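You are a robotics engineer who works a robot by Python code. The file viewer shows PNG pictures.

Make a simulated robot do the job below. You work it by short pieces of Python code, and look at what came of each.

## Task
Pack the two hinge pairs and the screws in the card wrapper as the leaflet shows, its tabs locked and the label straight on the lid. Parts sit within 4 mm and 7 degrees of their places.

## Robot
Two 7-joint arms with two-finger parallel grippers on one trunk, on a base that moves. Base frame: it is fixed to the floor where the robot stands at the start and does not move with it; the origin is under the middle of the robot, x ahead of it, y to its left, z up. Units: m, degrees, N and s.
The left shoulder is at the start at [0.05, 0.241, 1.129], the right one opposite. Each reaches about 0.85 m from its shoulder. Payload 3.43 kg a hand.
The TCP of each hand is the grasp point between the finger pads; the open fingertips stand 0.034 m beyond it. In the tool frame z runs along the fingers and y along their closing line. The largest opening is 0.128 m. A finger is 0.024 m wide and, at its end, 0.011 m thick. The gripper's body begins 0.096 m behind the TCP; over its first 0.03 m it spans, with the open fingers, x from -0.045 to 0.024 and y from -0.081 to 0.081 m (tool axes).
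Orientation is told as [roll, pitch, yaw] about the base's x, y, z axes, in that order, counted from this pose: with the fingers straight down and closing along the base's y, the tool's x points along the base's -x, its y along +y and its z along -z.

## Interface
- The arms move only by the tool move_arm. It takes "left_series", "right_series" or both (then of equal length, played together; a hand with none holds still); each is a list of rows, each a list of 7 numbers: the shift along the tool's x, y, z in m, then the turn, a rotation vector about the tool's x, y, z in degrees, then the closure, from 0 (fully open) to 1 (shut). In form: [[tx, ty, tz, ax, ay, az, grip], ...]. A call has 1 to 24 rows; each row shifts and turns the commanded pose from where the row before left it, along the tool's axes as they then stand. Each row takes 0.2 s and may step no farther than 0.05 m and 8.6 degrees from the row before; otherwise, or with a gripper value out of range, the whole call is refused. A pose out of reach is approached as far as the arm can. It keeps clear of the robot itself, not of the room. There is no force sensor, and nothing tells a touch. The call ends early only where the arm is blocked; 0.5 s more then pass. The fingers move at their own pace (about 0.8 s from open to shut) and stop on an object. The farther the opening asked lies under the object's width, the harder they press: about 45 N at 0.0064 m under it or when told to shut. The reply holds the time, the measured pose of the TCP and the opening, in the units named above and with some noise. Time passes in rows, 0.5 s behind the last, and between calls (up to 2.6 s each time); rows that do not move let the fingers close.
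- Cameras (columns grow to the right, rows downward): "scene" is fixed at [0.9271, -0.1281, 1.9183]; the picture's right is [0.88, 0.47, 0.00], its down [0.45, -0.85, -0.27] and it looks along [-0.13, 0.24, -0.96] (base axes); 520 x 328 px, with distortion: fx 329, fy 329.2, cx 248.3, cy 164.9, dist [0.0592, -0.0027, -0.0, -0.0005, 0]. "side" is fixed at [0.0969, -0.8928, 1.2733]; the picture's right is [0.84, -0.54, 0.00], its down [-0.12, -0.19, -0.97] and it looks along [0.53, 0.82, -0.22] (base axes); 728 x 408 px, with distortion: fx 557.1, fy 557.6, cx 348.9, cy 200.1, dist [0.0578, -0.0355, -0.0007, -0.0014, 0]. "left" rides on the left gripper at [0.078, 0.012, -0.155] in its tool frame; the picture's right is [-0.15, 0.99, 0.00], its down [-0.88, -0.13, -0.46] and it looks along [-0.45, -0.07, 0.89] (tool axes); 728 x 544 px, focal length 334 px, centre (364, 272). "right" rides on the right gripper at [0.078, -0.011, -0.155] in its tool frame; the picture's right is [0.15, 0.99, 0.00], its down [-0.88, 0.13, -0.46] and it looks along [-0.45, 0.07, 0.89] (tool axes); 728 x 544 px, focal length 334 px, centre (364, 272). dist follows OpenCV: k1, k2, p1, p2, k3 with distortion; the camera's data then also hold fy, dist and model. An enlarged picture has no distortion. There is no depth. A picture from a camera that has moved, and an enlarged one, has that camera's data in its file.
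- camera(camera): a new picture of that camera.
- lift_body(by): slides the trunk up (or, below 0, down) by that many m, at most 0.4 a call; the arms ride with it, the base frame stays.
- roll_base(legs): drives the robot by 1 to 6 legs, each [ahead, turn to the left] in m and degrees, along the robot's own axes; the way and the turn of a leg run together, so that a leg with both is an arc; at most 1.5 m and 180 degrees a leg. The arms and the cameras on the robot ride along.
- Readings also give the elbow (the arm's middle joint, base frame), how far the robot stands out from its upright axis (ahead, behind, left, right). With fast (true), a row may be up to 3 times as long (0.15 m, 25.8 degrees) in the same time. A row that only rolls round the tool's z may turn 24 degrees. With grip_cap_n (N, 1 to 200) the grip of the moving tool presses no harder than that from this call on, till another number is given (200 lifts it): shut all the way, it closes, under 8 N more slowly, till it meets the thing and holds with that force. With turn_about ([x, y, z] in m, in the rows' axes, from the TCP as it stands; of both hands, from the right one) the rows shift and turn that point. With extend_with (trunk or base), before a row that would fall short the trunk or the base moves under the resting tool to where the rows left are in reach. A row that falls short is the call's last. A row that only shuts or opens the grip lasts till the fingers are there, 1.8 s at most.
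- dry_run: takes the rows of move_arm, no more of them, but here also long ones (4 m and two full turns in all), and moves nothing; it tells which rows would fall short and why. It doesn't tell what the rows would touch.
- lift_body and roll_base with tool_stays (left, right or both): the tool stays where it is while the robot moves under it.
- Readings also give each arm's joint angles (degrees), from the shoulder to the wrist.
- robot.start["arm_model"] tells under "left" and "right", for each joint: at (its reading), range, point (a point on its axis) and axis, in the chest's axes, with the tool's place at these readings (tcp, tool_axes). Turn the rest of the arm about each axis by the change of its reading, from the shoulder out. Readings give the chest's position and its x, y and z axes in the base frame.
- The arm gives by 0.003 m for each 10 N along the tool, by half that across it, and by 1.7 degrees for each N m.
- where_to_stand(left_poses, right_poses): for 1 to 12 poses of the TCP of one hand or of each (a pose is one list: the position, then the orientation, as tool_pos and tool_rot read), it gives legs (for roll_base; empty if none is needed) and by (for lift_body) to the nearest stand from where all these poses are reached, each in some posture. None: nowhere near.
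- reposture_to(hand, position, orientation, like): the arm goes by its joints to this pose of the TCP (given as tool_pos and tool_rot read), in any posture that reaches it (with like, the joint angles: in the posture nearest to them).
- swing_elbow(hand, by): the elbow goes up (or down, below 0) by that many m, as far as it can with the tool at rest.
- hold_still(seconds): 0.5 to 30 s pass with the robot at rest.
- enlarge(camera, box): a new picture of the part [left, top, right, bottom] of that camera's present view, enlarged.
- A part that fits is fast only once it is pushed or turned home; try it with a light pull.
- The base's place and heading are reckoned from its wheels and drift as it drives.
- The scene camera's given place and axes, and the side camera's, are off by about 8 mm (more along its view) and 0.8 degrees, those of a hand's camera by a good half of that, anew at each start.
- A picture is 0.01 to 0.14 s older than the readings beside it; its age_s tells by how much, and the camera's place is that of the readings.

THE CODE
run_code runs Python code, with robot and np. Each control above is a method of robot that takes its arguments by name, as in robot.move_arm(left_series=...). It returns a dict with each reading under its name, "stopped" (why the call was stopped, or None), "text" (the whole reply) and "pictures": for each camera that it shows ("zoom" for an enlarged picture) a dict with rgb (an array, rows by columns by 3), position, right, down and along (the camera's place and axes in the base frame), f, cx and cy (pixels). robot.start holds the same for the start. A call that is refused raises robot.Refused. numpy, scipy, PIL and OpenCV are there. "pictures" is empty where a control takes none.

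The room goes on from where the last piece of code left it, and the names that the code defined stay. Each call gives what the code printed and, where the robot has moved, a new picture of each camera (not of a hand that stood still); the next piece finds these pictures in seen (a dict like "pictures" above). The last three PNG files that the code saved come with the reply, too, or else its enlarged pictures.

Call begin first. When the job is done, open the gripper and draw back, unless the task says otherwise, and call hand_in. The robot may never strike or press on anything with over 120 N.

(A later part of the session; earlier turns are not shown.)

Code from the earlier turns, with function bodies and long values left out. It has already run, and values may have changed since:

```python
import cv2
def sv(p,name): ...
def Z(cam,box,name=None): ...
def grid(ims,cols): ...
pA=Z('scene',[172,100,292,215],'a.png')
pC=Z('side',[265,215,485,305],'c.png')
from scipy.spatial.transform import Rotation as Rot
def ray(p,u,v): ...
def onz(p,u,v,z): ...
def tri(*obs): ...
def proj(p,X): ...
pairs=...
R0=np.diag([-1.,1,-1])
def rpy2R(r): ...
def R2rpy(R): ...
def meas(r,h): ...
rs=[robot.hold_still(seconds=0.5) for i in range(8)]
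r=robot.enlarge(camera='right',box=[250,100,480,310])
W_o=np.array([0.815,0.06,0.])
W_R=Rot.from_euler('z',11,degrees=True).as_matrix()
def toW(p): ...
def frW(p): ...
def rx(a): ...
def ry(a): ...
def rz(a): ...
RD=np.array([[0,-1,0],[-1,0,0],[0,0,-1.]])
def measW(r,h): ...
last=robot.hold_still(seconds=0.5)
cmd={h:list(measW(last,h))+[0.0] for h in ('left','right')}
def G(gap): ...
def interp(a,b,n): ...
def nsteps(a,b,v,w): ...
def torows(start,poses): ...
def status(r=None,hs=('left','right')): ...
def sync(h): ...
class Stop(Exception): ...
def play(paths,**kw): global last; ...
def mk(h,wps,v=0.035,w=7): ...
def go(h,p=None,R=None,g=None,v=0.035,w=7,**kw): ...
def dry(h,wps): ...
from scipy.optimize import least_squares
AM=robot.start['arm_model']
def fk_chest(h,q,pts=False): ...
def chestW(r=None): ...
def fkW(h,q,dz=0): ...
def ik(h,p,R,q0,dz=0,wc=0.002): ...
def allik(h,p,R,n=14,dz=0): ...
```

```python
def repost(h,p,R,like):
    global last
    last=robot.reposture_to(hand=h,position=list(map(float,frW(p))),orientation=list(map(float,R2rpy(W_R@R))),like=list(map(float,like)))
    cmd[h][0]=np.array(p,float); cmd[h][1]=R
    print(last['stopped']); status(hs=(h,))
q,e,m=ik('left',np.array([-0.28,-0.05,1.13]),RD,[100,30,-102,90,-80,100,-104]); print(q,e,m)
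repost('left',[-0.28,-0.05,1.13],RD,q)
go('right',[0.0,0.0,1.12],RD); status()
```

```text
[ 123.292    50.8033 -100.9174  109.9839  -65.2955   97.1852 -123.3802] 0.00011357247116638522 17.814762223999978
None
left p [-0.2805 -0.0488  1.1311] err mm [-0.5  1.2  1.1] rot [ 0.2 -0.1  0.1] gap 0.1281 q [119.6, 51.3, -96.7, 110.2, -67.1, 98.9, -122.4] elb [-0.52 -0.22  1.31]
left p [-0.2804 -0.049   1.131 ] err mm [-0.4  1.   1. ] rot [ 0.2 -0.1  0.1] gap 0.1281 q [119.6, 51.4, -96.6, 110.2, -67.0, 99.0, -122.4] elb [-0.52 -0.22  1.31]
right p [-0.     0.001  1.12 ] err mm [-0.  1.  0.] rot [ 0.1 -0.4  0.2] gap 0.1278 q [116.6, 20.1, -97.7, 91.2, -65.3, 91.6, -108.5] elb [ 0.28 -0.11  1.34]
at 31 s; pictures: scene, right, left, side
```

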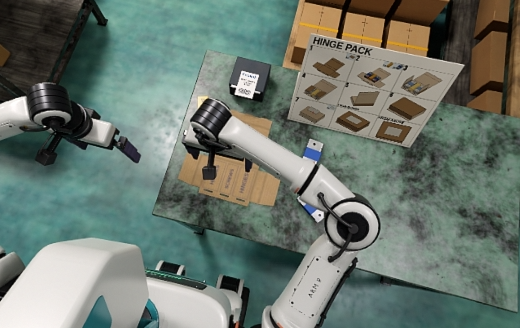

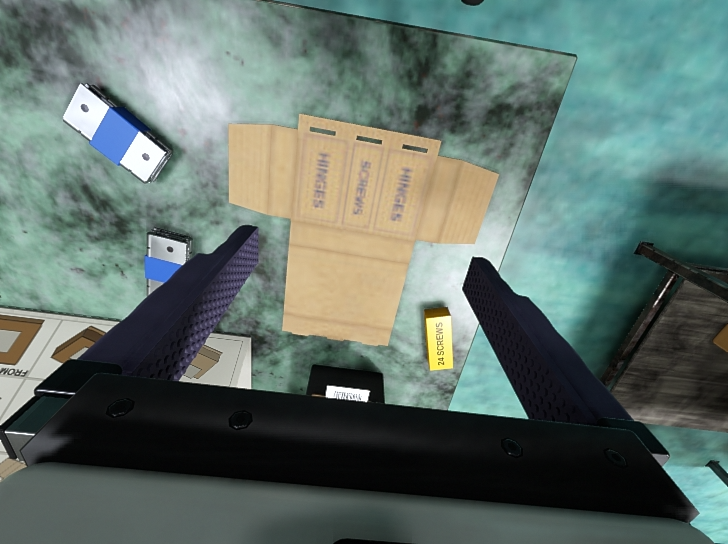

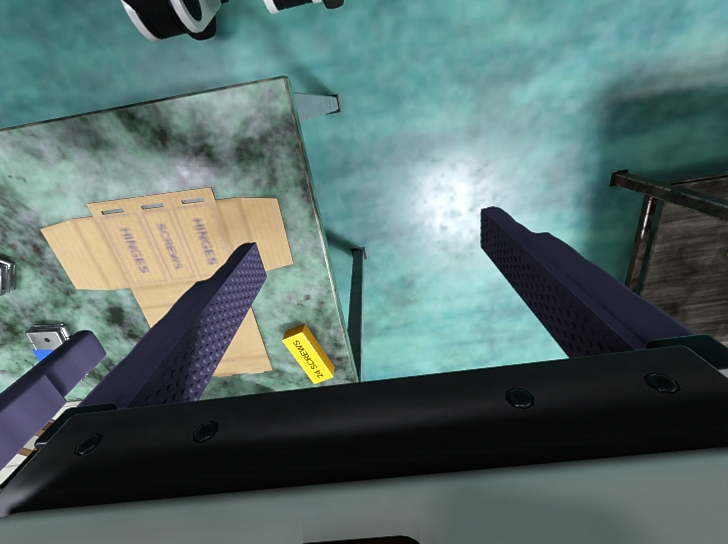

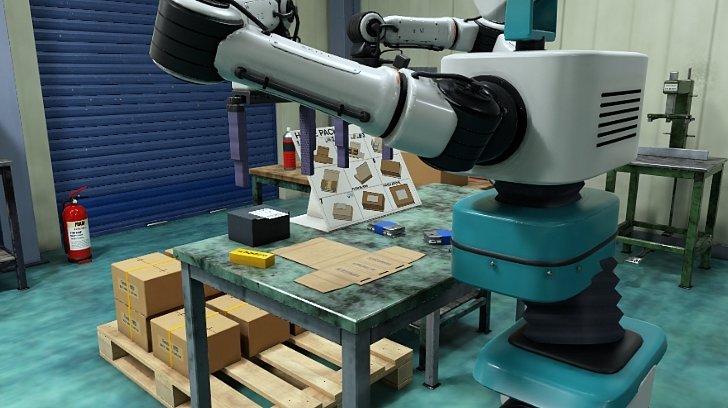

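```python
views=[]
def snap(h,settle=0.5,store=False):
    global last
    if settle: last=robot.hold_still(seconds=settle)
    p=robot.camera(camera=h)['pictures'][h]
    d=dict(p); d['hand']=h
    if h in ('left','right'): d['tool']=measW(last,h)
    if store: views.append(d)
    return d
snap('right',store=True); snap('left',0,store=True)
for p,R in [([0.0,0.0,0.97],RD),([0.05,0.05,1.0],rz(45)@RD),([0.12,0.03,1.0],RD),([0.03,0.02,1.0],rz(-45)@RD),([0.0,0.03,0.97],rz(-90)@RD),([0.1,0.05,1.0],ry(30)@rz(-90)@RD),([0.03,0.05,1.0],rx(25)@RD),([0.1,-0.02,1.05],rx(-15)@rz(-20)@RD)]:
    go('right',p,R); snap('right',store=True); status(hs=('right',))
go('right',[0.28,-0.05,1.08],RD); snap('right',store=True)
for p,R in [([-0.08,0.0,0.97],RD),([-0.08,0.05,1.0],rz(-40)@RD),([-0.03,0.02,1.0],rz(45)@RD),([0.0,0.03,0.97],rz(90)@RD),([-0.1,0.05,1.0],ry(-30)@rz(90)@RD),([-0.03,0.05,1.0],rx(25)@RD),([0.0,0.0,1.08],RD)]:
    go('left',p,R); snap('left',store=True); status(hs=('left',))
go('left',[-0.28,-0.05,1.08],RD); snap('left',store=True)
sv(grid([cv2.resize(v['rgb'],None,fx=.5,fy=.5,interpolation=cv2.INTER_AREA) for v in views],4),'a.png')
```

```text
right p [0.0019 0.0003 0.9708] err mm [1.9 0.3 0.8] rot [ 0.2 -0.2  0.2] gap 0.1278 q [104.5, 20.4, -107.8, 98.2, -78.2, 76.2, -103.9] elb [ 0.28 -0.09  1.28]
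right p [0.0505 0.05   1.    ] err mm [ 0.5 -0.   0. ] rot [ 0.1 -0.1 -0.2] gap 0.1278 q [103.6, 26.5, -103.9, 90.8, -77.8, 82.4, -160.9] elb [ 0.31 -0.1   1.27]
right p [0.1211 0.0308 0.9995] err mm [ 1.1  0.8 -0.5] rot [-0.  -0.1 -0.1] gap 0.1278 q [107.3, 39.1, -108.0, 101.0, -78.2, 80.9, -119.0] elb [ 0.37 -0.13  1.28]
right p [0.0306 0.0207 1.0004] err mm [0.6 0.7 0.4] rot [-0.1 -0.3  0.4] gap 0.1278 q [108.5, 24.1, -108.9, 96.2, -74.1, 77.8, -65.7] elb [ 0.3  -0.1   1.29]
right p [0.0004 0.0302 0.969 ] err mm [ 0.4  0.2 -1. ] rot [ 0.2 -0.2  0. ] gap 0.1278 q [107.3, 17.1, -113.6, 90.9, -73.2, 72.3, -20.1] elb [ 0.26 -0.09  1.29]
right p [0.1028 0.0511 0.9987] err mm [ 2.8  1.1 -1.3] rot [-0.1 -0.1 -0.1] gap 0.1278 q [100.8, 51.8, -105.7, 97.8, -61.5, 61.3, -50.5] elb [ 0.43 -0.17  1.24]
right p [0.0313 0.0521 0.9995] err mm [ 1.3  2.1 -0.5] rot [ 0.  -0.2  0.2] gap 0.1278 q [112.2, 26.3, -113.7, 112.6, -102.5, 69.1, -89.1] elb [ 0.31 -0.11  1.31]
right p [ 0.1025 -0.0185  1.0487] err mm [ 2.5  1.5 -1.3] rot [ 0.  -0.1  0.1] gap 0.1278 q [111.8, 34.7, -107.1, 96.0, -59.8, 91.7, -100.7] elb [ 0.35 -0.13  1.3 ]
left p [-0.0808 -0.0013  0.9695] err mm [-0.8 -1.3 -0.5] rot [ 0.2 -0.1  0.1] gap 0.1281 q [100.9, 15.6, -103.9, 94.0, -80.2, 78.4, -105.9] elb [-0.36 -0.1   1.26]
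left p [-0.0802  0.0494  1.0005] err mm [-0.2 -0.6  0.5] rot [ 0.1 -0.1  0.2] gap 0.1281 q [100.0, 12.4, -99.0, 80.0, -79.0, 85.0, -155.7] elb [-0.34 -0.1   1.26]
left p [-0.029   0.0226  1.    ] err mm [1.  2.6 0. ] rot [ 0.2  0.1 -0. ] gap 0.1281 q [104.8, 5.2, -104.3, 81.0, -73.3, 80.0, -64.5] elb [-0.3  -0.1   1.28]
left p [0.0006 0.03   0.9696] err mm [ 0.6  0.  -0.4] rot [-0.2 -0.1 -0.1] gap 0.1281 q [103.7, -2.1, -109.6, 72.8, -70.2, 75.5, -22.1] elb [-0.26 -0.1   1.27]
left p [-0.0998  0.0517  1.0011] err mm [0.2 1.7 1.1] rot [0.3 0.3 0. ] gap 0.1281 q [97.0, 34.0, -100.1, 92.0, -65.5, 59.9, -41.1] elb [-0.45 -0.14  1.24]
left p [-0.0303  0.0492  1.0004] err mm [-0.3 -0.8  0.4] rot [-0.2 -0.1 -0.1] gap 0.1281 q [109.8, 6.7, -109.5, 97.7, -98.0, 69.8, -88.8] elb [-0.31 -0.1   1.31]
left p [-0.0003 -0.0014  1.0806] err mm [-0.3 -1.4  0.6] rot [-0.1  0.  -0.2] gap 0.1281 q [111.0, 1.4, -97.0, 78.1, -68.2, 88.4, -107.2] elb [-0.28 -0.11  1.32]
at 74 s; pictures: scene, right, left, side, a.png
```

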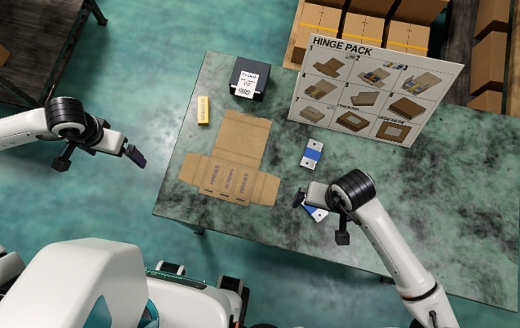

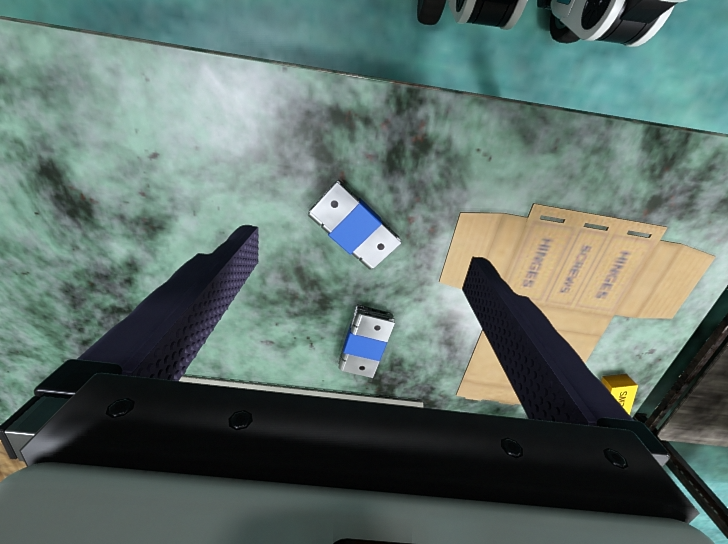

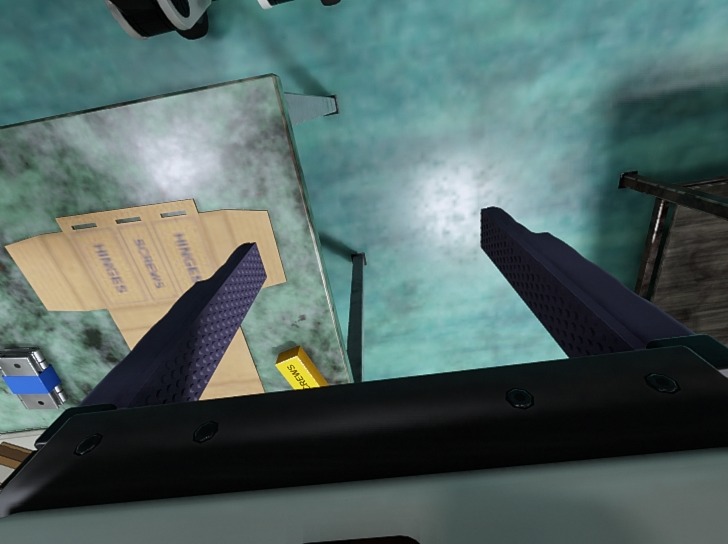

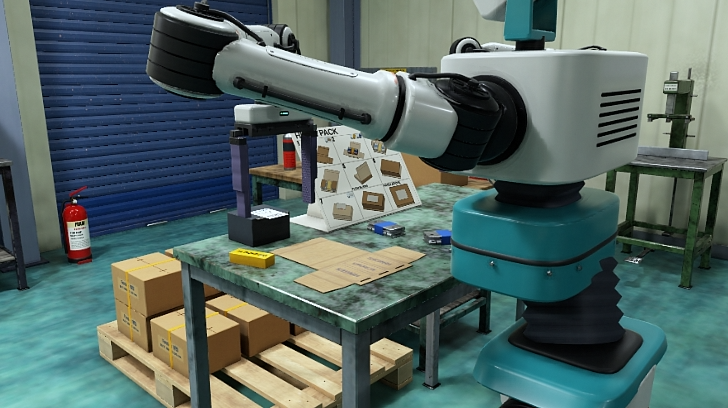

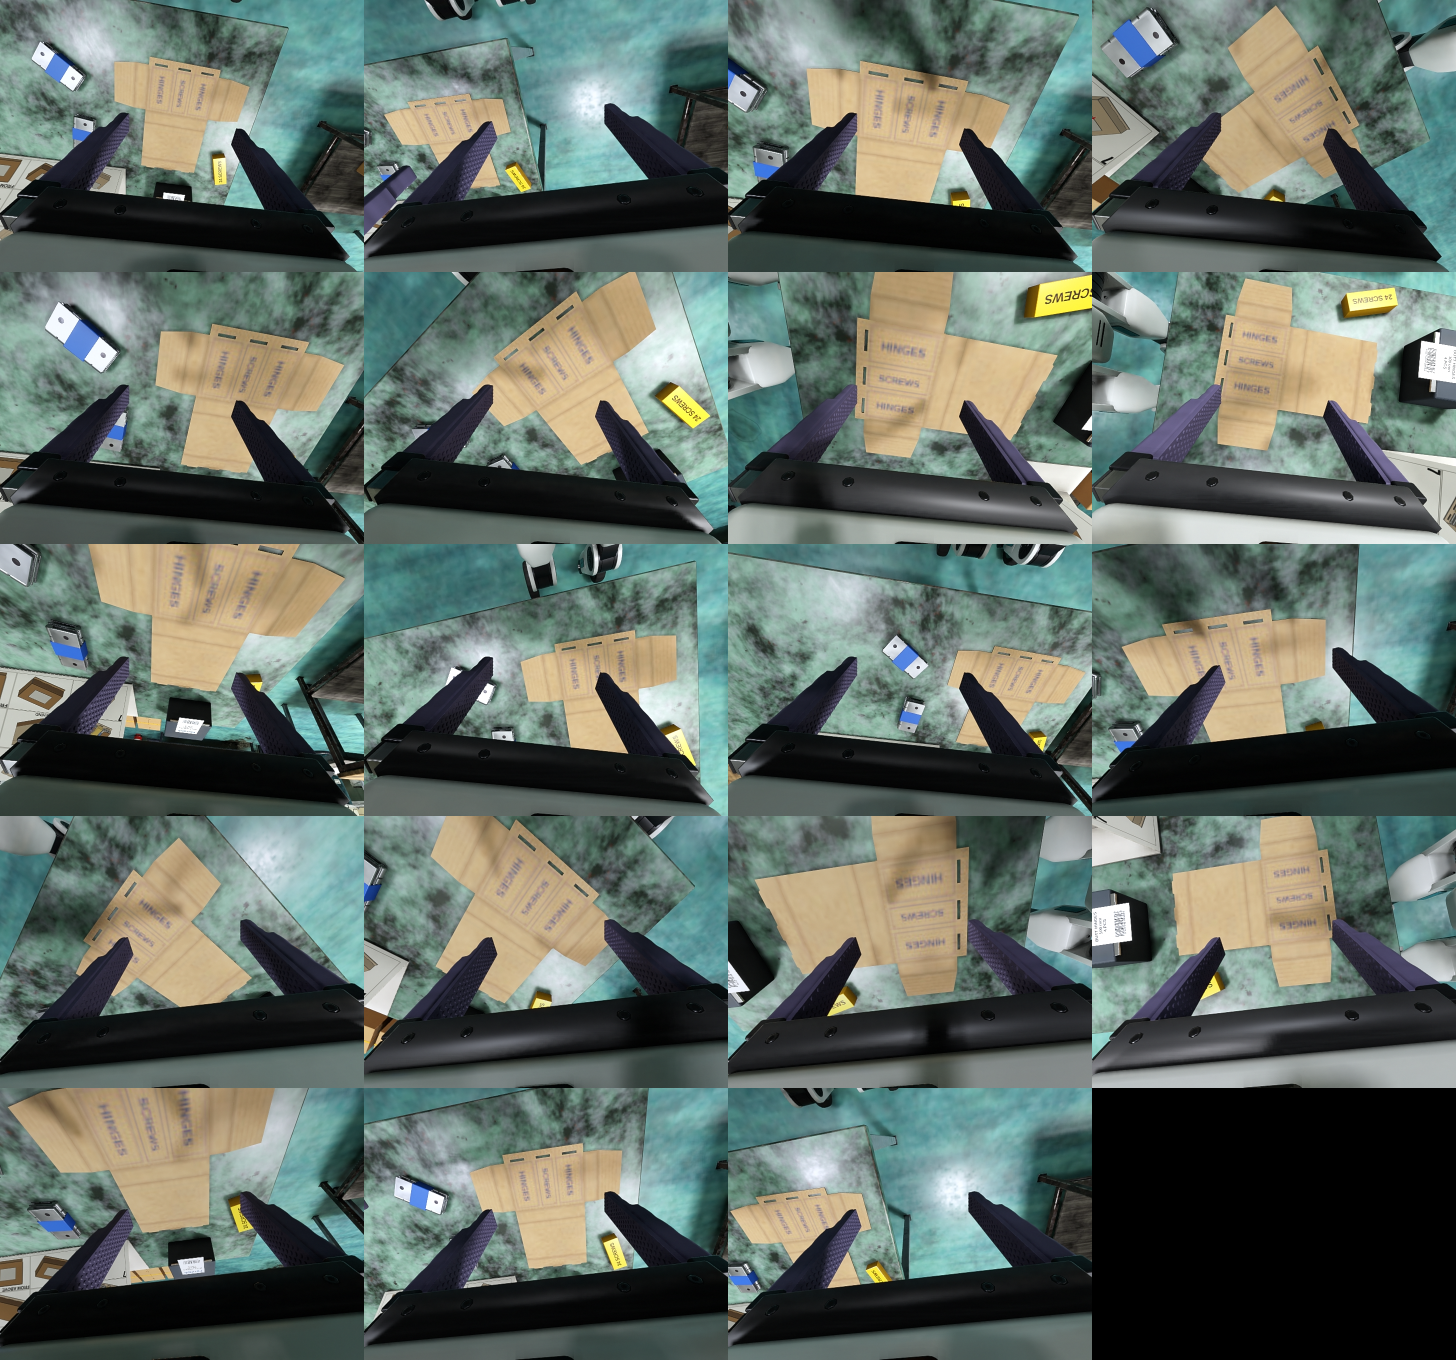

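```python
corr={'left':np.zeros(6),'right':np.zeros(6),'scene':np.zeros(6),'side':np.zeros(6)}
def camW(d,c=None):
    """camera dict in W frame with calibration applied"""
    c=corr[d['hand']] if c is None else c
    M=W_R.T@np.stack([d['right'],d['down'],d['along']],1); 
    U,_,Vt=np.linalg.svd(M); M=U@Vt
    o=toW(d['position'])+M@c[:3]; M=M@cv2.Rodrigues(np.array(c[3:6],float))[0]
    e=dict(d); e.update(position=o,right=M[:,0],down=M[:,1],along=M[:,2]); return e
def ortho(e,z,u0=-0.3,u1=0.4,v0=-0.2,v1=0.32,res=0.0007):
    us=np.arange(u0,u1,res); vs=np.arange(v1,v0,-res)
    UU,VV=np.meshgrid(us,vs); X=np.stack([UU.ravel(),VV.ravel(),np.full(UU.size,z)],1)
    uv=proj(e,X); bad=((X-e['position'])@e['along'])<0.01; uv[bad]=-99
    uv=uv.reshape(*UU.shape,2).astype(np.float32)
    return cv2.remap(e['rgb'],uv[...,0]-PO,uv[...,1]-PO,cv2.INTER_CUBIC),uv,us,vs
PO=0.5   # pixel centres at +0.5
def handmask(h):
    m=np.full((544,728),255,np.uint8)
    if h=='right':
        polys=[[(0,360),(70,350),(190,245),(250,215),(268,225),(268,265),(195,372),(515,405),(455,290),(465,248),(495,255),(630,405),(728,440),(728,544),(0,544)]]
    else:
        polys=[[(0,440),(70,395),(190,275),(250,233),(275,275),(212,392),(555,350),(472,250),(472,200),(505,200),(560,232),(670,328),(728,335),(728,544),(0,544)]]
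    cv2.fillPoly(m,[np.array(p) for p in polys],0); return m
sift=cv2.SIFT_create(contrastThreshold=0.015)
def feats(d,z=0.856):
    e=camW(d); im,uv,us,vs=ortho(e,z)
    hm=handmask(d['hand']) if d['hand'] in('left','right') else np.full(d['rgb'].shape[:2],255,np.uint8)
    m=cv2.remap(hm,uv[...,0],uv[...,1],cv2.INTER_NEAREST)
    hsv=cv2.cvtColor(im,cv2.COLOR_RGB2HSV)
    card=((hsv[...,0]>8)&(hsv[...,0]<32)&(hsv[...,1]>60)).astype(np.uint8)
    card=cv2.morphologyEx(card,cv2.MORPH_OPEN,np.ones((5,5)))
    m[cv2.dilate(cv2.morphologyEx(card,cv2.MORPH_CLOSE,np.ones((25,25))),np.ones((13,13)))>0]=0
    UU,VV=np.meshgrid(us,vs); m[(UU<-0.175)|(VV<-0.13)]=0
    m=cv2.erode(m,np.ones((15,15)))
    k,de=sift.detectAndCompute(cv2.cvtColor(im,cv2.COLOR_RGB2GRAY),m)
    xy=np.array([q.pt for q in k]); Xw=np.stack([us[0]+xy[:,0]*0.0007,vs[0]-xy[:,1]*0.0007,np.full(len(xy),z)],1)
    return Xw,proj(e,Xw),de
F=[feats(v) for v in views]
print([len(f[0]) for f in F])
bf=cv2.BFMatcher()
def match(fa,fb,tol=0.02):
    ms=bf.knnMatch(fa[2],fb[2],k=2)
    g=[(a.queryIdx,a.trainIdx) for a,b in ms if a.distance<0.75*b.distance and np.linalg.norm(fa[0][a.queryIdx]-fb[0][a.trainIdx])<tol]
    if len(g)<12: return None
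    g=np.array(g); H,inl=cv2.findHomography(fa[0][g[:,0],:2]*1000,fb[0][g[:,1],:2]*1000,cv2.RANSAC,0.8)
    if H is None: return None
    g=g[inl.ravel()>0]
    if len(g)<12: return None
    g=g[np.random.default_rng(0).permutation(len(g))[:60]]
    return fa[1][g[:,0]],fb[1][g[:,1]]
MT=[]
for i in range(len(views)):
    for j in range(i):
        m=match(F[i],F[j])
        if m is not None: MT.append((i,j,*m))
print(len(MT))
def onzv(e,uv,z):
    x=(uv[:,0]-e['cx'])/e['f']; y=(uv[:,1]-e['cy'])/e.get('fy',e['f'])
    if 'dist' in e:
        K=np.array([[e['f'],0,e['cx']],[0,e['fy'],e['cy']],[0,0,1.]])
        xy=cv2.undistortPoints(uv.reshape(-1,1,2).astype(float),K,np.array(e['dist'],float))[:,0]; x,y=xy.T
    d=e['along']+x[:,None]*e['right']+y[:,None]*e['down']
    return e['position']+d*((z-e['position'][2])/d[:,2])[:,None]
def resid(x):
    c={'left':x[:6],'right':x[6:12]}; E=[camW(v,c[v['hand']]) for v in views]
    return np.concatenate([(onzv(E[i],a,x[12])-onzv(E[j],b,x[12]))[:,:2].ravel() for i,j,a,b in MT])*1000
x0=np.r_[np.zeros(12),0.856]; print('before',np.sqrt(np.mean(resid(x0)**2)))
s=least_squares(resid,x0,loss='soft_l1',f_scale=0.5,x_scale=0.001); print('after',np.sqrt(np.mean(s.fun**2)))
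print(s.x[:3]*1000,np.degrees(s.x[3:6]),s.x[6:9]*1000,np.degrees(s.x[9:12]),s.x[12])
```

```text
[1474, 841, 742, 774, 1056, 868, 446, 657, 990, 894, 1692, 592, 569, 665, 308, 572, 793, 1298, 549]
170
before 6.311123449302156
after 1.1032337662299228
[-0.2919 -1.4483  7.3247] [ 0.0629 -0.5736  0.272 ] [ 0.9086 -7.3846 -2.337 ] [ 0.3228 -0.2589 -0.0039] 0.8498637208726901
at 74 s; pictures: none, as the robot has not moved
```

```python
nv=len(views)
def camW2(v,c,dv,fs):
    e=camW(v,c); Rr=cv2.Rodrigues(dv[3:6].copy())[0]
    e['position']=e['position']+dv[:3]
    for k in('right','down','along'): e[k]=Rr@e[k]
    e['f']=e['f']*(1+fs); return e
def resid2(x):
    c={'left':x[:6],'right':x[6:12]}; fs={'left':x[13],'right':x[14]}; D=x[15:].reshape(nv,6)
    E=[camW2(v,c[v['hand']],D[k],fs[v['hand']]) for k,v in enumerate(views)]
    return np.r_[np.concatenate([(onzv(E[i],a,x[12])-onzv(E[j],b,x[12]))[:,:2].ravel() for i,j,a,b in MT])*1000,(D[:,:3]*1000/0.5).ravel()*2,(np.degrees(D[:,3:])/0.1).ravel()*2]
s2=least_squares(resid2,np.r_[s.x,0,0,np.zeros(nv*6)],x_scale=0.001,max_nfev=15)
x=s2.x; print(np.sqrt(np.mean(s2.fun**2)))
print(x[:3]*1000,np.degrees(x[3:6]),x[6:9]*1000,np.degrees(x[9:12]),x[12:15])
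D=x[15:].reshape(nv,6)
for k in range(nv): print(views[k]['hand'],np.round(D[k,:3]*1000,1),np.round(np.degrees(D[k,3:]),2))
```

```text
0.22318604926601446
[-2.1206 -0.0603  8.0409] [ 0.2163 -0.3337  0.3728] [ 0.7921 -7.5581 -2.0735] [ 0.2725 -0.1953  0.0122] [ 0.8502 -0.0018  0.0002]
right [-0.2  0.4 -0.4] [-0.    0.01  0.03]
left [-0.2 -0.3  0.6] [ 0.03 -0.11  0.03]
right [-0.4  0.1  0.7] [ 0.09  0.04 -0.01]
right [-0.   0.5  0.7] [ 0.01  0.08 -0.02]
right [-0.   0.6 -0.4] [-0.01 -0.06  0.07]
right [-0.2  0.1 -0.3] [ 0.01 -0.03 -0.09]
right [-0.   0.3 -0.3] [0.01 0.08 0.08]
right [-0.4 -0.6  0.7] [-0.12  0.05  0.04]
right [-0.1 -0.3 -0. ] [-0.03  0.05 -0.01]
right [ 0.3 -0.  -0.1] [ 0.06 -0.02  0.02]
right [ 0.  -0.5 -0.4] [-0.07  0.06 -0.01]
left [ 1.5  0.3 -0.7] [ 0.   -0.08 -0.03]
left [-0.2  0.2 -0.9] [ 0.03  0.06 -0.03]
left [ 0.1 -0.4 -0.6] [-0.08  0.    0.04]
left [ 0.2 -1.1 -0.3] [-0.11 -0.08 -0.04]
left [-0.5  0.2  1. ] [ 0.03  0.03 -0.01]
left [ 0.1 -0.1 -0. ] [0.05 0.03 0.03]
left [-0.2  0.4  0.3] [-0.01 -0.    0.03]
left [0.3 0.3 0.4] [ 0.05 -0.06  0.  ]
at 74 s; pictures: none, as the robot has not moved
```

```python
corr['left']=x[:6].copy(); corr['right']=x[6:12].copy(); ZT=0.8502
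def ZW(h,box):
    p=dict(robot.enlarge(camera=h,box=[int(round(b)) for b in box])['pictures']['zoom']); p['hand']=h; return camW(p)
def dot(im,uv,c=(255,0,0),r=3):
    for u,v in np.atleast_2d(uv):
        if abs(u)<5000 and abs(v)<5000: cv2.circle(im,(int(round((u-PO)*16)),int(round((v-PO)*16))),r*16,c,1,cv2.LINE_AA,4)
ims=[]
for h in('left','right'):
    p,R=measW(last,h); g=last[h+'_finger_gap']/2
    for sg in(-1,1):
        tips=np.array([[xx,sg*yy,0.034] for xx in(-.012,.012) for yy in(g,g+0.011)])@R.T+p
        c=proj(camW(snap(h,0)),tips).mean(0)
        e=ZW(h,[c[0]-60,c[1]-45,c[0]+60,c[1]+45]); im=e['rgb'].copy(); dot(im,proj(e,tips)); ims.append(im)
sv(grid(ims,2),'a.png')
def orthogrid(e,z,u0,u1,v0,v1,res,step=0.02):
    im,uv,us,vs=ortho(e,z,u0,u1,v0,v1,res); im=im.copy()
    for u in np.arange(np.ceil(u0/step)*step,u1,step):
        xx=int(round((u-u0)/res)); cv2.line(im,(xx,0),(xx,8),(255,0,0),1); cv2.putText(im,'%d'%round(u*1000),(xx-12,20),0,0.35,(255,0,0),1)
    for v in np.arange(np.ceil(v0/step)*step,v1,step):
        yy=int(round((v1-v)/res)); cv2.line(im,(0,yy),(8,yy),(255,0,0),1); cv2.putText(im,'%d'%round(v*1000),(10,yy+4),0,0.35,(255,0,0),1)
    return im
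sv(orthogrid(camW(views[0]),0.853,-0.25,0.35,-0.15,0.35,0.0005),'b.png')
```

```text
at 74 s; pictures: a.png, b.png
```

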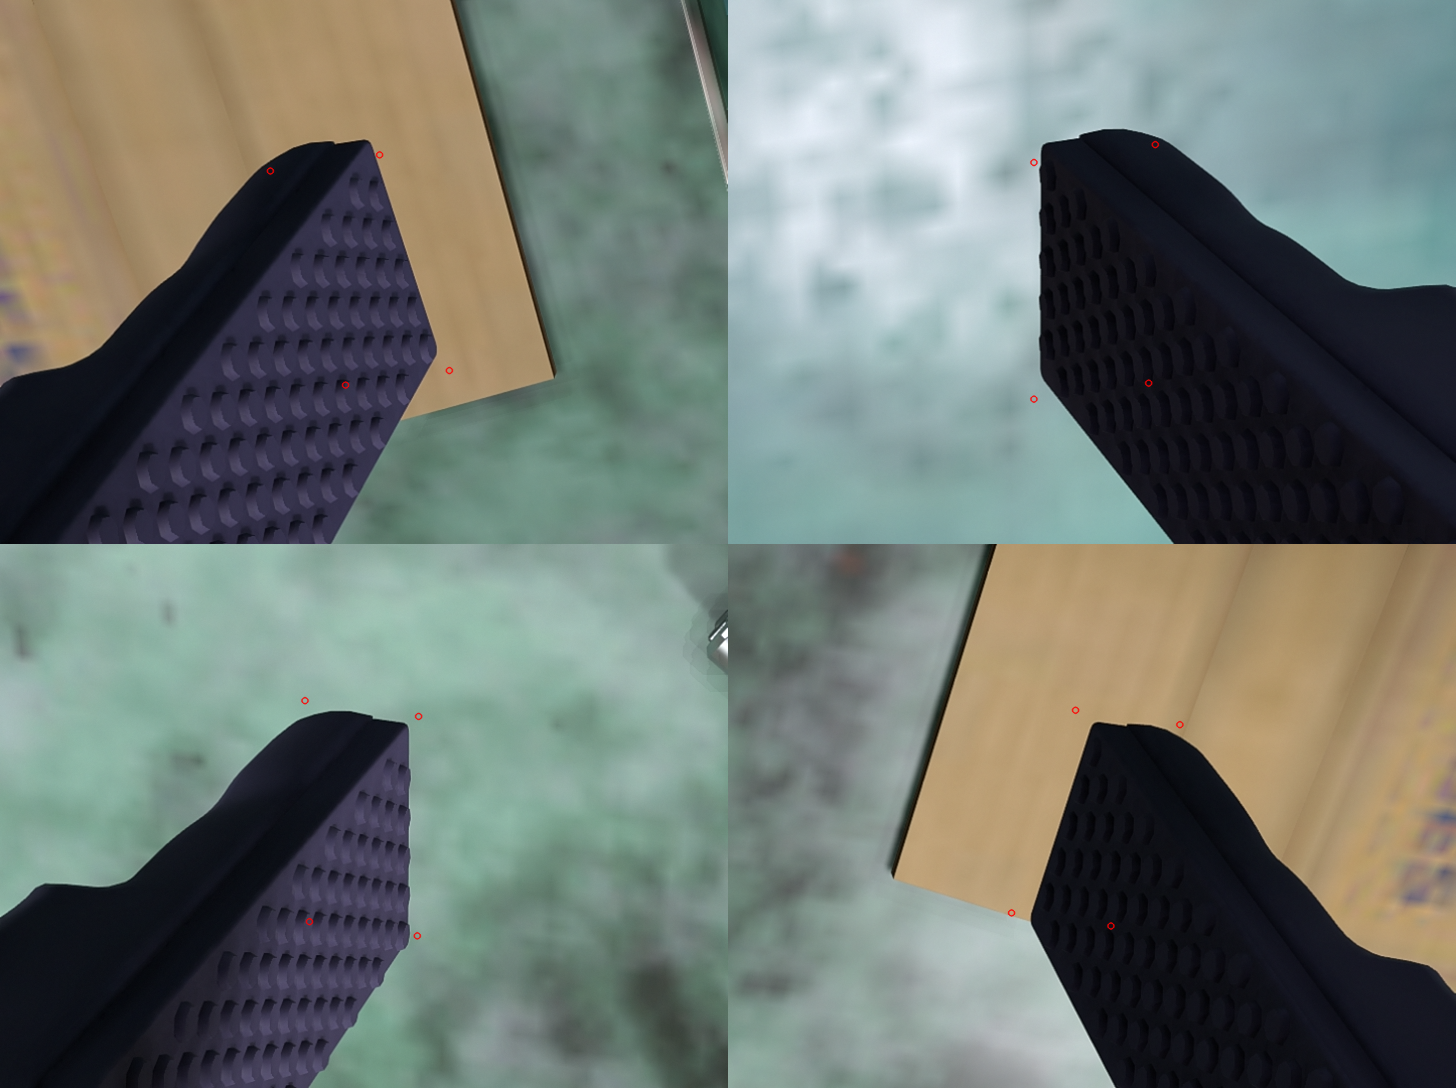

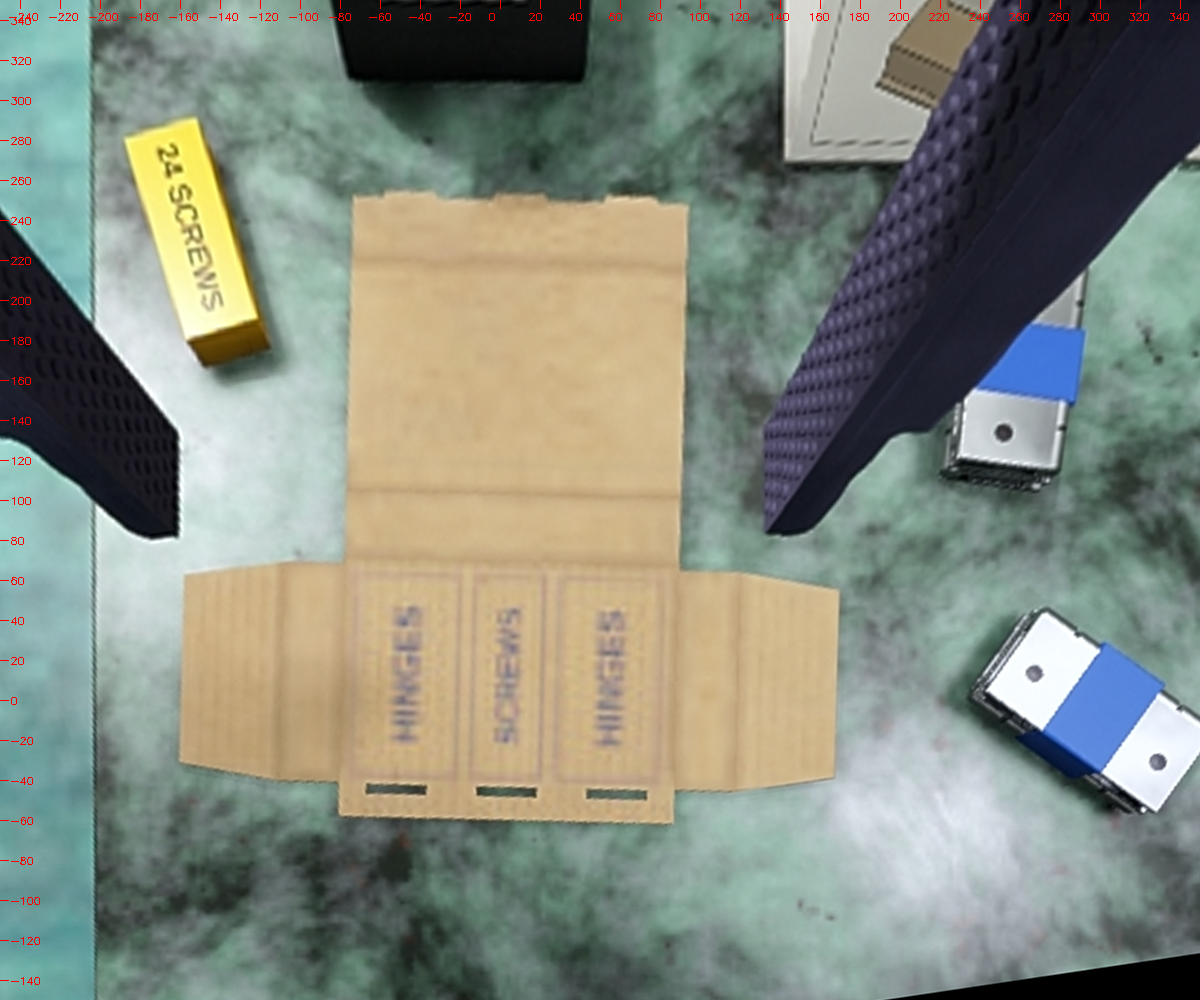

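```python
fobs=[]
pix={('left',-1):[(369,139),(438,353)],('left',1):[(314,144),(312,379)],('right',-1):[(409,179),(409,397)],('right',1):[(365,177),(302,377)]}
for h in('left','right'):
    p,R=measW(last,h); g=last[h+'_finger_gap']/2
    for sg in(-1,1):
        tips=np.array([[xx,sg*yy,0.034] for xx in(-.012,.012) for yy in(g,g+0.011)])@R.T+p
        c=proj(camW(snap(h,0)),tips).mean(0)
        d=dict(robot.enlarge(camera=h,box=[int(round(b)) for b in [c[0]-60,c[1]-45,c[0]+60,c[1]+45]])['pictures']['zoom']); d['hand']=h
        fobs.append((h,sg,d,p,R,g,np.array(pix[(h,sg)],float)+0.5))
def resid3(x):
    r=[resid2(x[:-3])]; c={'left':x[:6],'right':x[6:12]}; dw,dg,dz=x[-3:]
    for h,sg,d,p,R,g,uv in fobs:
        e=camW(d,c[h]); t=np.array([[0.012+dw,sg*(g+dg),0.034+dz],[-0.012-dw,sg*(g+dg),0.034+dz]])@R.T+p
        r.append((proj(e,t)-uv).ravel()*0.1*8)
    r.append(x[13:15]*1e4); r.append([dz*2000])
    return np.concatenate(r)
s3=least_squares(resid3,np.r_[s2.x,0,0,0],x_scale=0.001,max_nfev=12); x=s3.x
print(np.sqrt(np.mean(s3.fun**2)),s3.fun[-19:-3]/0.8)
print(x[:3]*1000,np.degrees(x[3:6]),x[6:9]*1000,np.degrees(x[9:12]),x[12:15],x[-3:])
corr['left']=x[:6].copy(); corr['right']=x[6:12].copy(); ZT=x[12]; DV=x[15:-3].reshape(nv,6)
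EV=[camW2(v,corr[v['hand']],DV[k],0) for k,v in enumerate(views)]
def fixedzoom(cam,box):
    d=dict(robot.enlarge(camera=cam,box=box)['pictures']['zoom']); d['hand']=cam; return d
dA=dict(pA);dA['hand']='scene'; dC=dict(pC); dC['hand']='side'
zs=[fixedzoom('scene',b) for b in ([160,110,290,230],[240,110,370,230],[180,50,320,150])]
zd=[fixedzoom('side',b) for b in ([200,225,340,305],[300,215,450,300],[280,260,420,335])]
sv(grid([z['rgb'] for z in zs+zd],2),'a.png')
```

```text
0.25073145850959083 [-1.47    5.0843 -0.4852  4.5918  0.5958  1.9609  2.3963  1.7755  0.3395 -1.6862 -0.2156 -2.1725 -2.376  -4.6343 -3.2041 -3.7753]
[-1.8289  0.8897  7.0442] [ 0.1415 -0.3767  0.4537] [ 0.6113 -8.1234 -2.4596] [ 0.3267 -0.2569  0.0911] [ 0.8505 -0.     -0.    ] [-0.      0.0015  0.0006]
at 74 s; pictures: a.png
```

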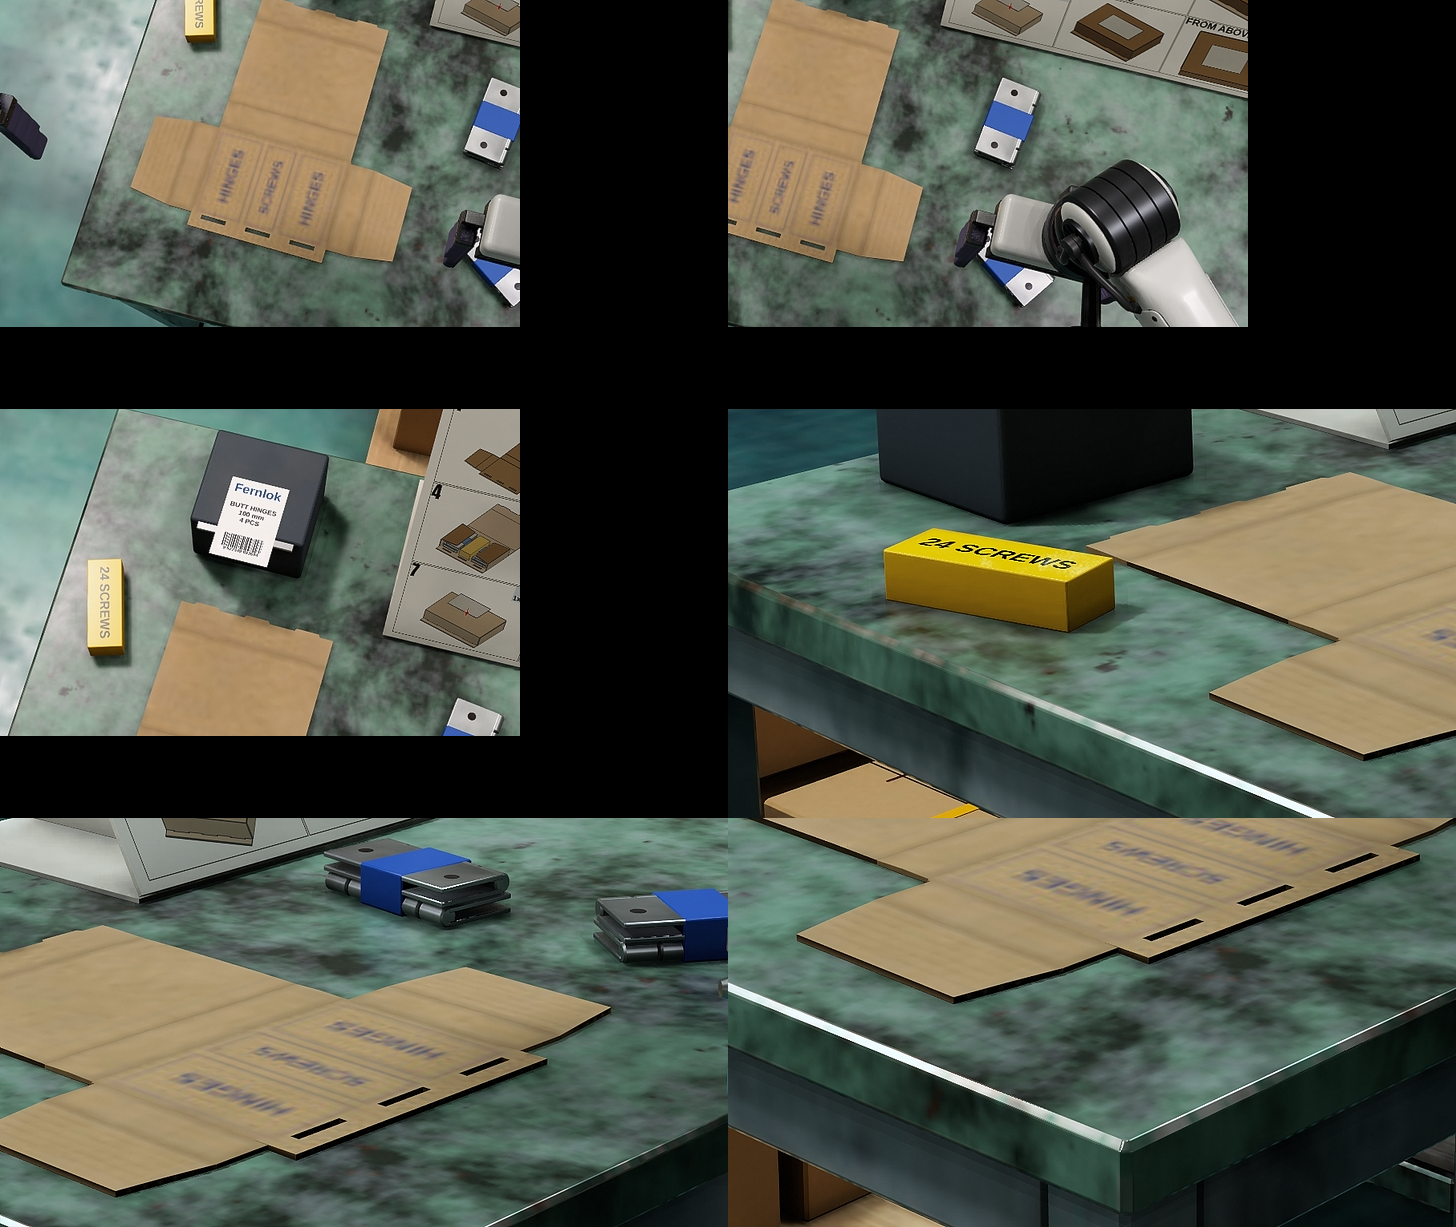

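```python
Wc={'baseFL':(-80.5,-57.5),'baseFR':(86.5,-61.5),'wingL_f':(-160,-31),'wingL_b':(-158,62.5),'wingR_f':(167,-38.5),'wingR_b':(169,55),'lidL':(-73,251.5),'lidR':(94,247)}
X=np.array([[*np.array(Wc[k])/1000,0.8535] for k in pairs])
for cam,d,idx in(('scene',dA,0),('side',dC,1)):
    uv=np.array([pairs[k][idx] for k in pairs],float)+0.5
    s_=least_squares(lambda c:np.r_[(proj(camW(d,c),X)-uv).ravel(),c[:3]*20,c[3:]*50],np.zeros(6),x_scale=0.001); corr[cam]=s_.x; print(cam,s_.x,np.abs(s_.fun[:16]).max())
def featsE(e,mask=None,z=None):
    z=z or ZT
    im,uv,us,vs=ortho(e,z)
    hm=np.full(e['rgb'].shape[:2],255,np.uint8) if mask is None else mask
    m=cv2.remap(hm,uv[...,0],uv[...,1],cv2.INTER_NEAREST)
    hsv=cv2.cvtColor(im,cv2.COLOR_RGB2HSV)
    card=((hsv[...,0]>8)&(hsv[...,0]<32)&(hsv[...,1]>60)).astype(np.uint8)
    card=cv2.morphologyEx(card,cv2.MORPH_OPEN,np.ones((5,5)))
    m[cv2.dilate(cv2.morphologyEx(card,cv2.MORPH_CLOSE,np.ones((25,25))),np.ones((13,13)))>0]=0
    UU,VV=np.meshgrid(us,vs); m[(UU<-0.195)|(VV<-0.15)]=0
    m=cv2.erode(m,np.ones((15,15)))
    k,de=sift.detectAndCompute(cv2.cvtColor(im,cv2.COLOR_RGB2GRAY),m)
    xy=np.array([q.pt for q in k]); Xw=np.stack([us[0]+xy[:,0]*0.0007,vs[0]-xy[:,1]*0.0007,np.full(len(xy),z)],1)
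    return Xw,proj(e,Xw),de
FV=[featsE(e,handmask(e['hand'])) for e in EV]
def match3(fa,fb,tol=0.01):
    ms=bf.knnMatch(fa[2],fb[2],k=2)
    g=[(a.queryIdx,a.trainIdx) for a,b in ms if a.distance<0.8*b.distance and np.linalg.norm(fa[0][a.queryIdx]-fb[0][a.trainIdx])<tol]
    if len(g)<8: return None
    g=np.array(g); H,inl=cv2.findHomography(fa[0][g[:,0],:2]*1000,fb[0][g[:,1],:2]*1000,cv2.RANSAC,1.0)
    if H is None: return None
    g=g[inl.ravel()>0]
    return fa[1][g[:,0]],fb[0][g[:,1]]
for cam,zl in(('scene',zs),('side',zd)):
    ob=[]
    for d in zl:
        f=featsE(camW(d))
        for fv in FV:
            m=match3(f,fv)
            if m: ob.append((d,*m))
    s_=least_squares(lambda c:np.concatenate([(proj(camW(d,c),Xw)-uv).ravel() for d,uv,Xw in ob]),corr[cam],x_scale=0.001,loss='soft_l1')
    corr[cam]=s_.x; print(cam,len(s_.fun),s_.x,np.sqrt(np.mean(s_.fun**2)),camW(zl[0])['position'])
eA,eC=camW(dA),camW(dC)
for k,(a,c) in pairs.items(): print(k,*tri((eA,a[0]+.5,a[1]+.5),(eC,c[0]+.5,c[1]+.5)))
```

```text
scene [ 0.0515  0.0193 -0.0073 -0.0028  0.0078  0.0358] 1.274991844509131
side [ 0.0126 -0.0081  0.0253 -0.0006  0.0328  0.0188] 1.6331410040599508
scene 17258 [ 0.0393  0.026  -0.0026  0.0034  0.0192  0.0354] 0.1875962584466488 [ 0.1192 -0.2193  1.9138]
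side 10938 [ 0.0058 -0.0074  0.0279 -0.0008  0.0379  0.0166] 0.3719140740521295 [-0.8626 -0.7814  1.2743]
baseFL [-0.08   -0.0564  0.8524] [0.0003, 0.0003]
baseFR [ 0.0868 -0.0603  0.8518] [0.0003, 0.0003]
wingL_f [-0.1594 -0.0297  0.8524] [0.0003, 0.0003]
wingL_b [-0.1563  0.0635  0.8515] [0.0006, 0.0006]
wingR_f [ 0.1668 -0.0387  0.8535] [0.0001, 0.0001]
wingR_b [0.169  0.0538 0.8534] [0.0007, 0.0007]
lidL [-0.0719  0.2513  0.8519] [0.0002, 0.0002]
lidR [0.0941 0.2483 0.8524] [0.0008, 0.0008]
at 74 s; pictures: none, as the robot has not moved
```

```python
def setW(o_new_inW,dyaw):
    global W_o,W_R
    base={h:(frW(cmd[h][0]),W_R@cmd[h][1]) for h in cmd}
    W_o=frW(np.array([*o_new_inW,0.])); W_R=W_R@rz(dyaw)
    for h in cmd: cmd[h][0]=toW(base[h][0]); cmd[h][1]=W_R.T@base[h][1]
setW([0.0047,0.0115],-1.38)
def cam0(h):
    d=dict(robot.camera(camera=h)['pictures'][h]); d['hand']=h; return camW(d)
def look(h,X,half):
    """enlarged view around W point X; half = half width in m"""
    e=cam0(h); X=np.array(X,float); c=proj(e,X)[0]; s=half*e['f']/((X-e['position'])@e['along'])
    H,Wd=e['rgb'].shape[:2]; t=s*H/Wd
    b=[max(0,c[0]-s),max(0,c[1]-t),min(Wd,c[0]+s),min(H,c[1]+t)]
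    return ZW(h,b)
h1a=look('right',[0.29,-0.01,0.865],0.09); h2a=look('right',[0.245,0.155,0.865],0.09)
go('right',[0.02,0.0,1.0],RD); last=robot.hold_still(seconds=0.5)
e=look('right',[0,0,0.853],0.12); wb=e
sv(orthogrid(e,0.8535,-0.11,0.11,-0.08,0.11,0.0002,0.01),'a.png')
sv(grid([h1a['rgb'],h2a['rgb']],2),'b.png')
```

```text
at 77 s; pictures: scene, right, side, a.png, b.png
```

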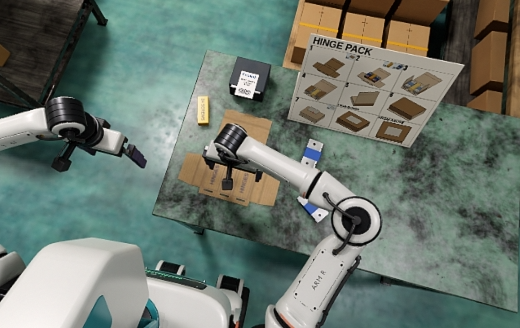

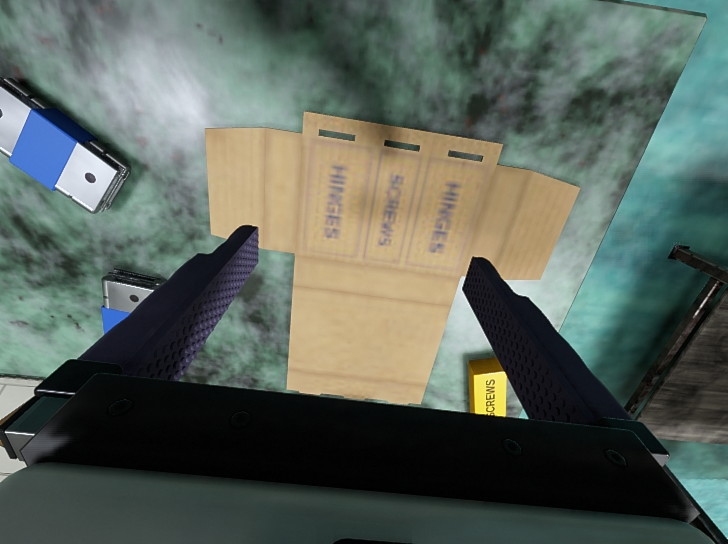

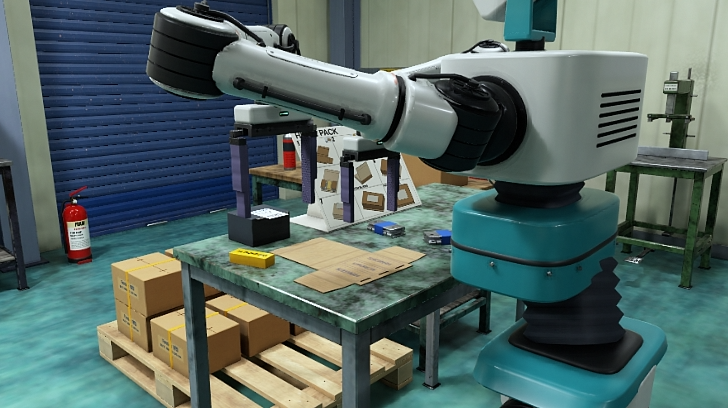

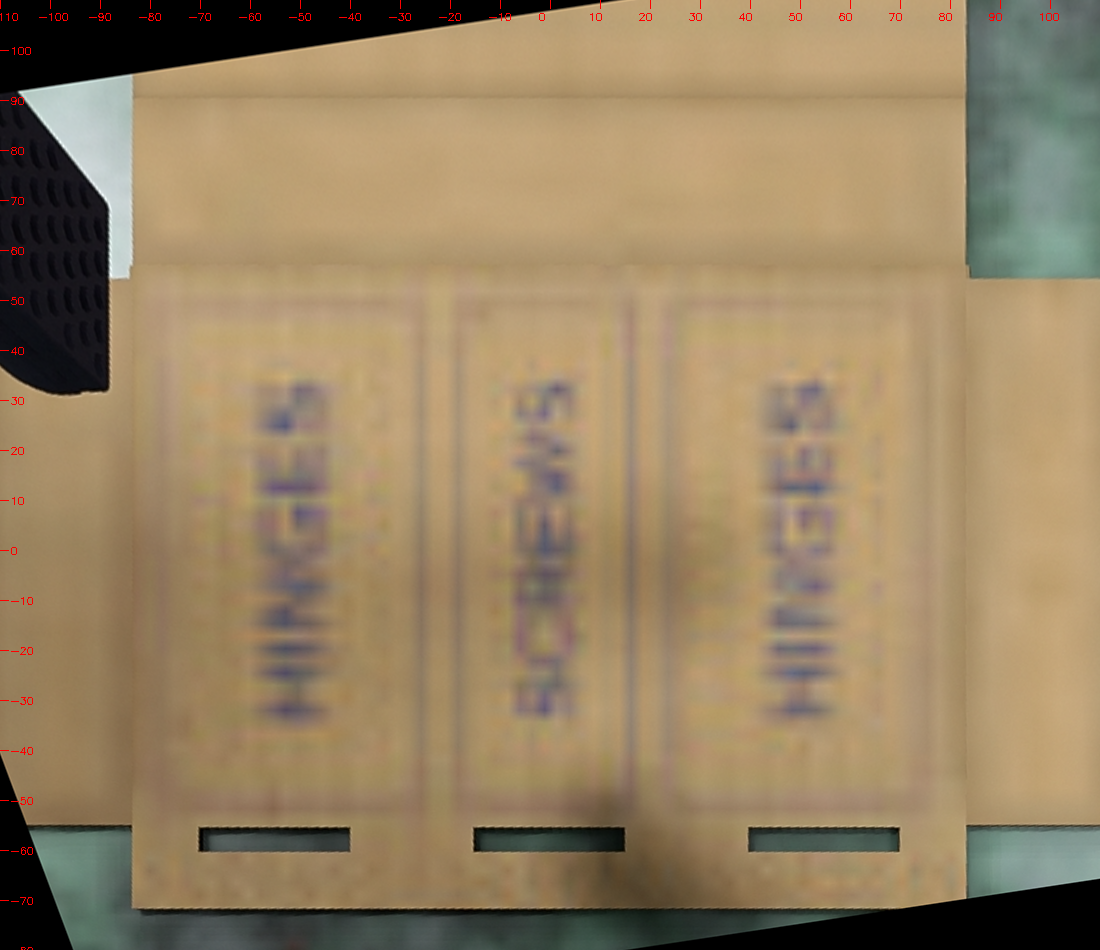

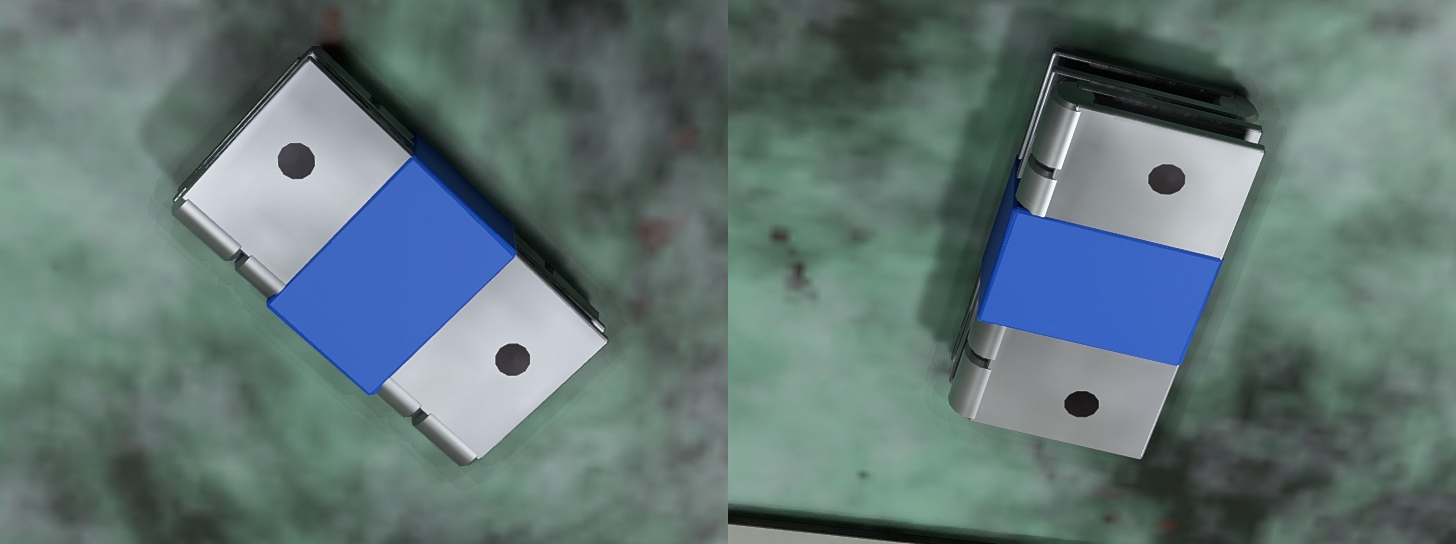

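```python
go('right',[0.22,0.08,1.0],rx(35)@RD); last=robot.hold_still(seconds=0.5); status(hs=('right',))
e=cam0('right'); sv(e,'a.png')
h1b=look('right',[0.29,-0.01,0.865],0.09) if 0 else None
h2b=look('right',[0.24,0.15,0.865],0.09)
a=Z('scene',[398,70,426,92])['rgb']; b=Z('scene',[356,62,388,86])['rgb']
sv(grid([a,b,h2b['rgb']],2),'b.png')
```

```text
right p [0.2222 0.0792 0.9995] err mm [ 2.2 -0.8 -0.5] rot [ 0.1 -0.2  0.1] gap 0.1278 q [113.8, 62.6, -120.5, 121.5, -119.6, 61.6, -108.6] elb [ 0.46 -0.22  1.25]
at 79 s; pictures: scene, right, side, a.png, b.png
```

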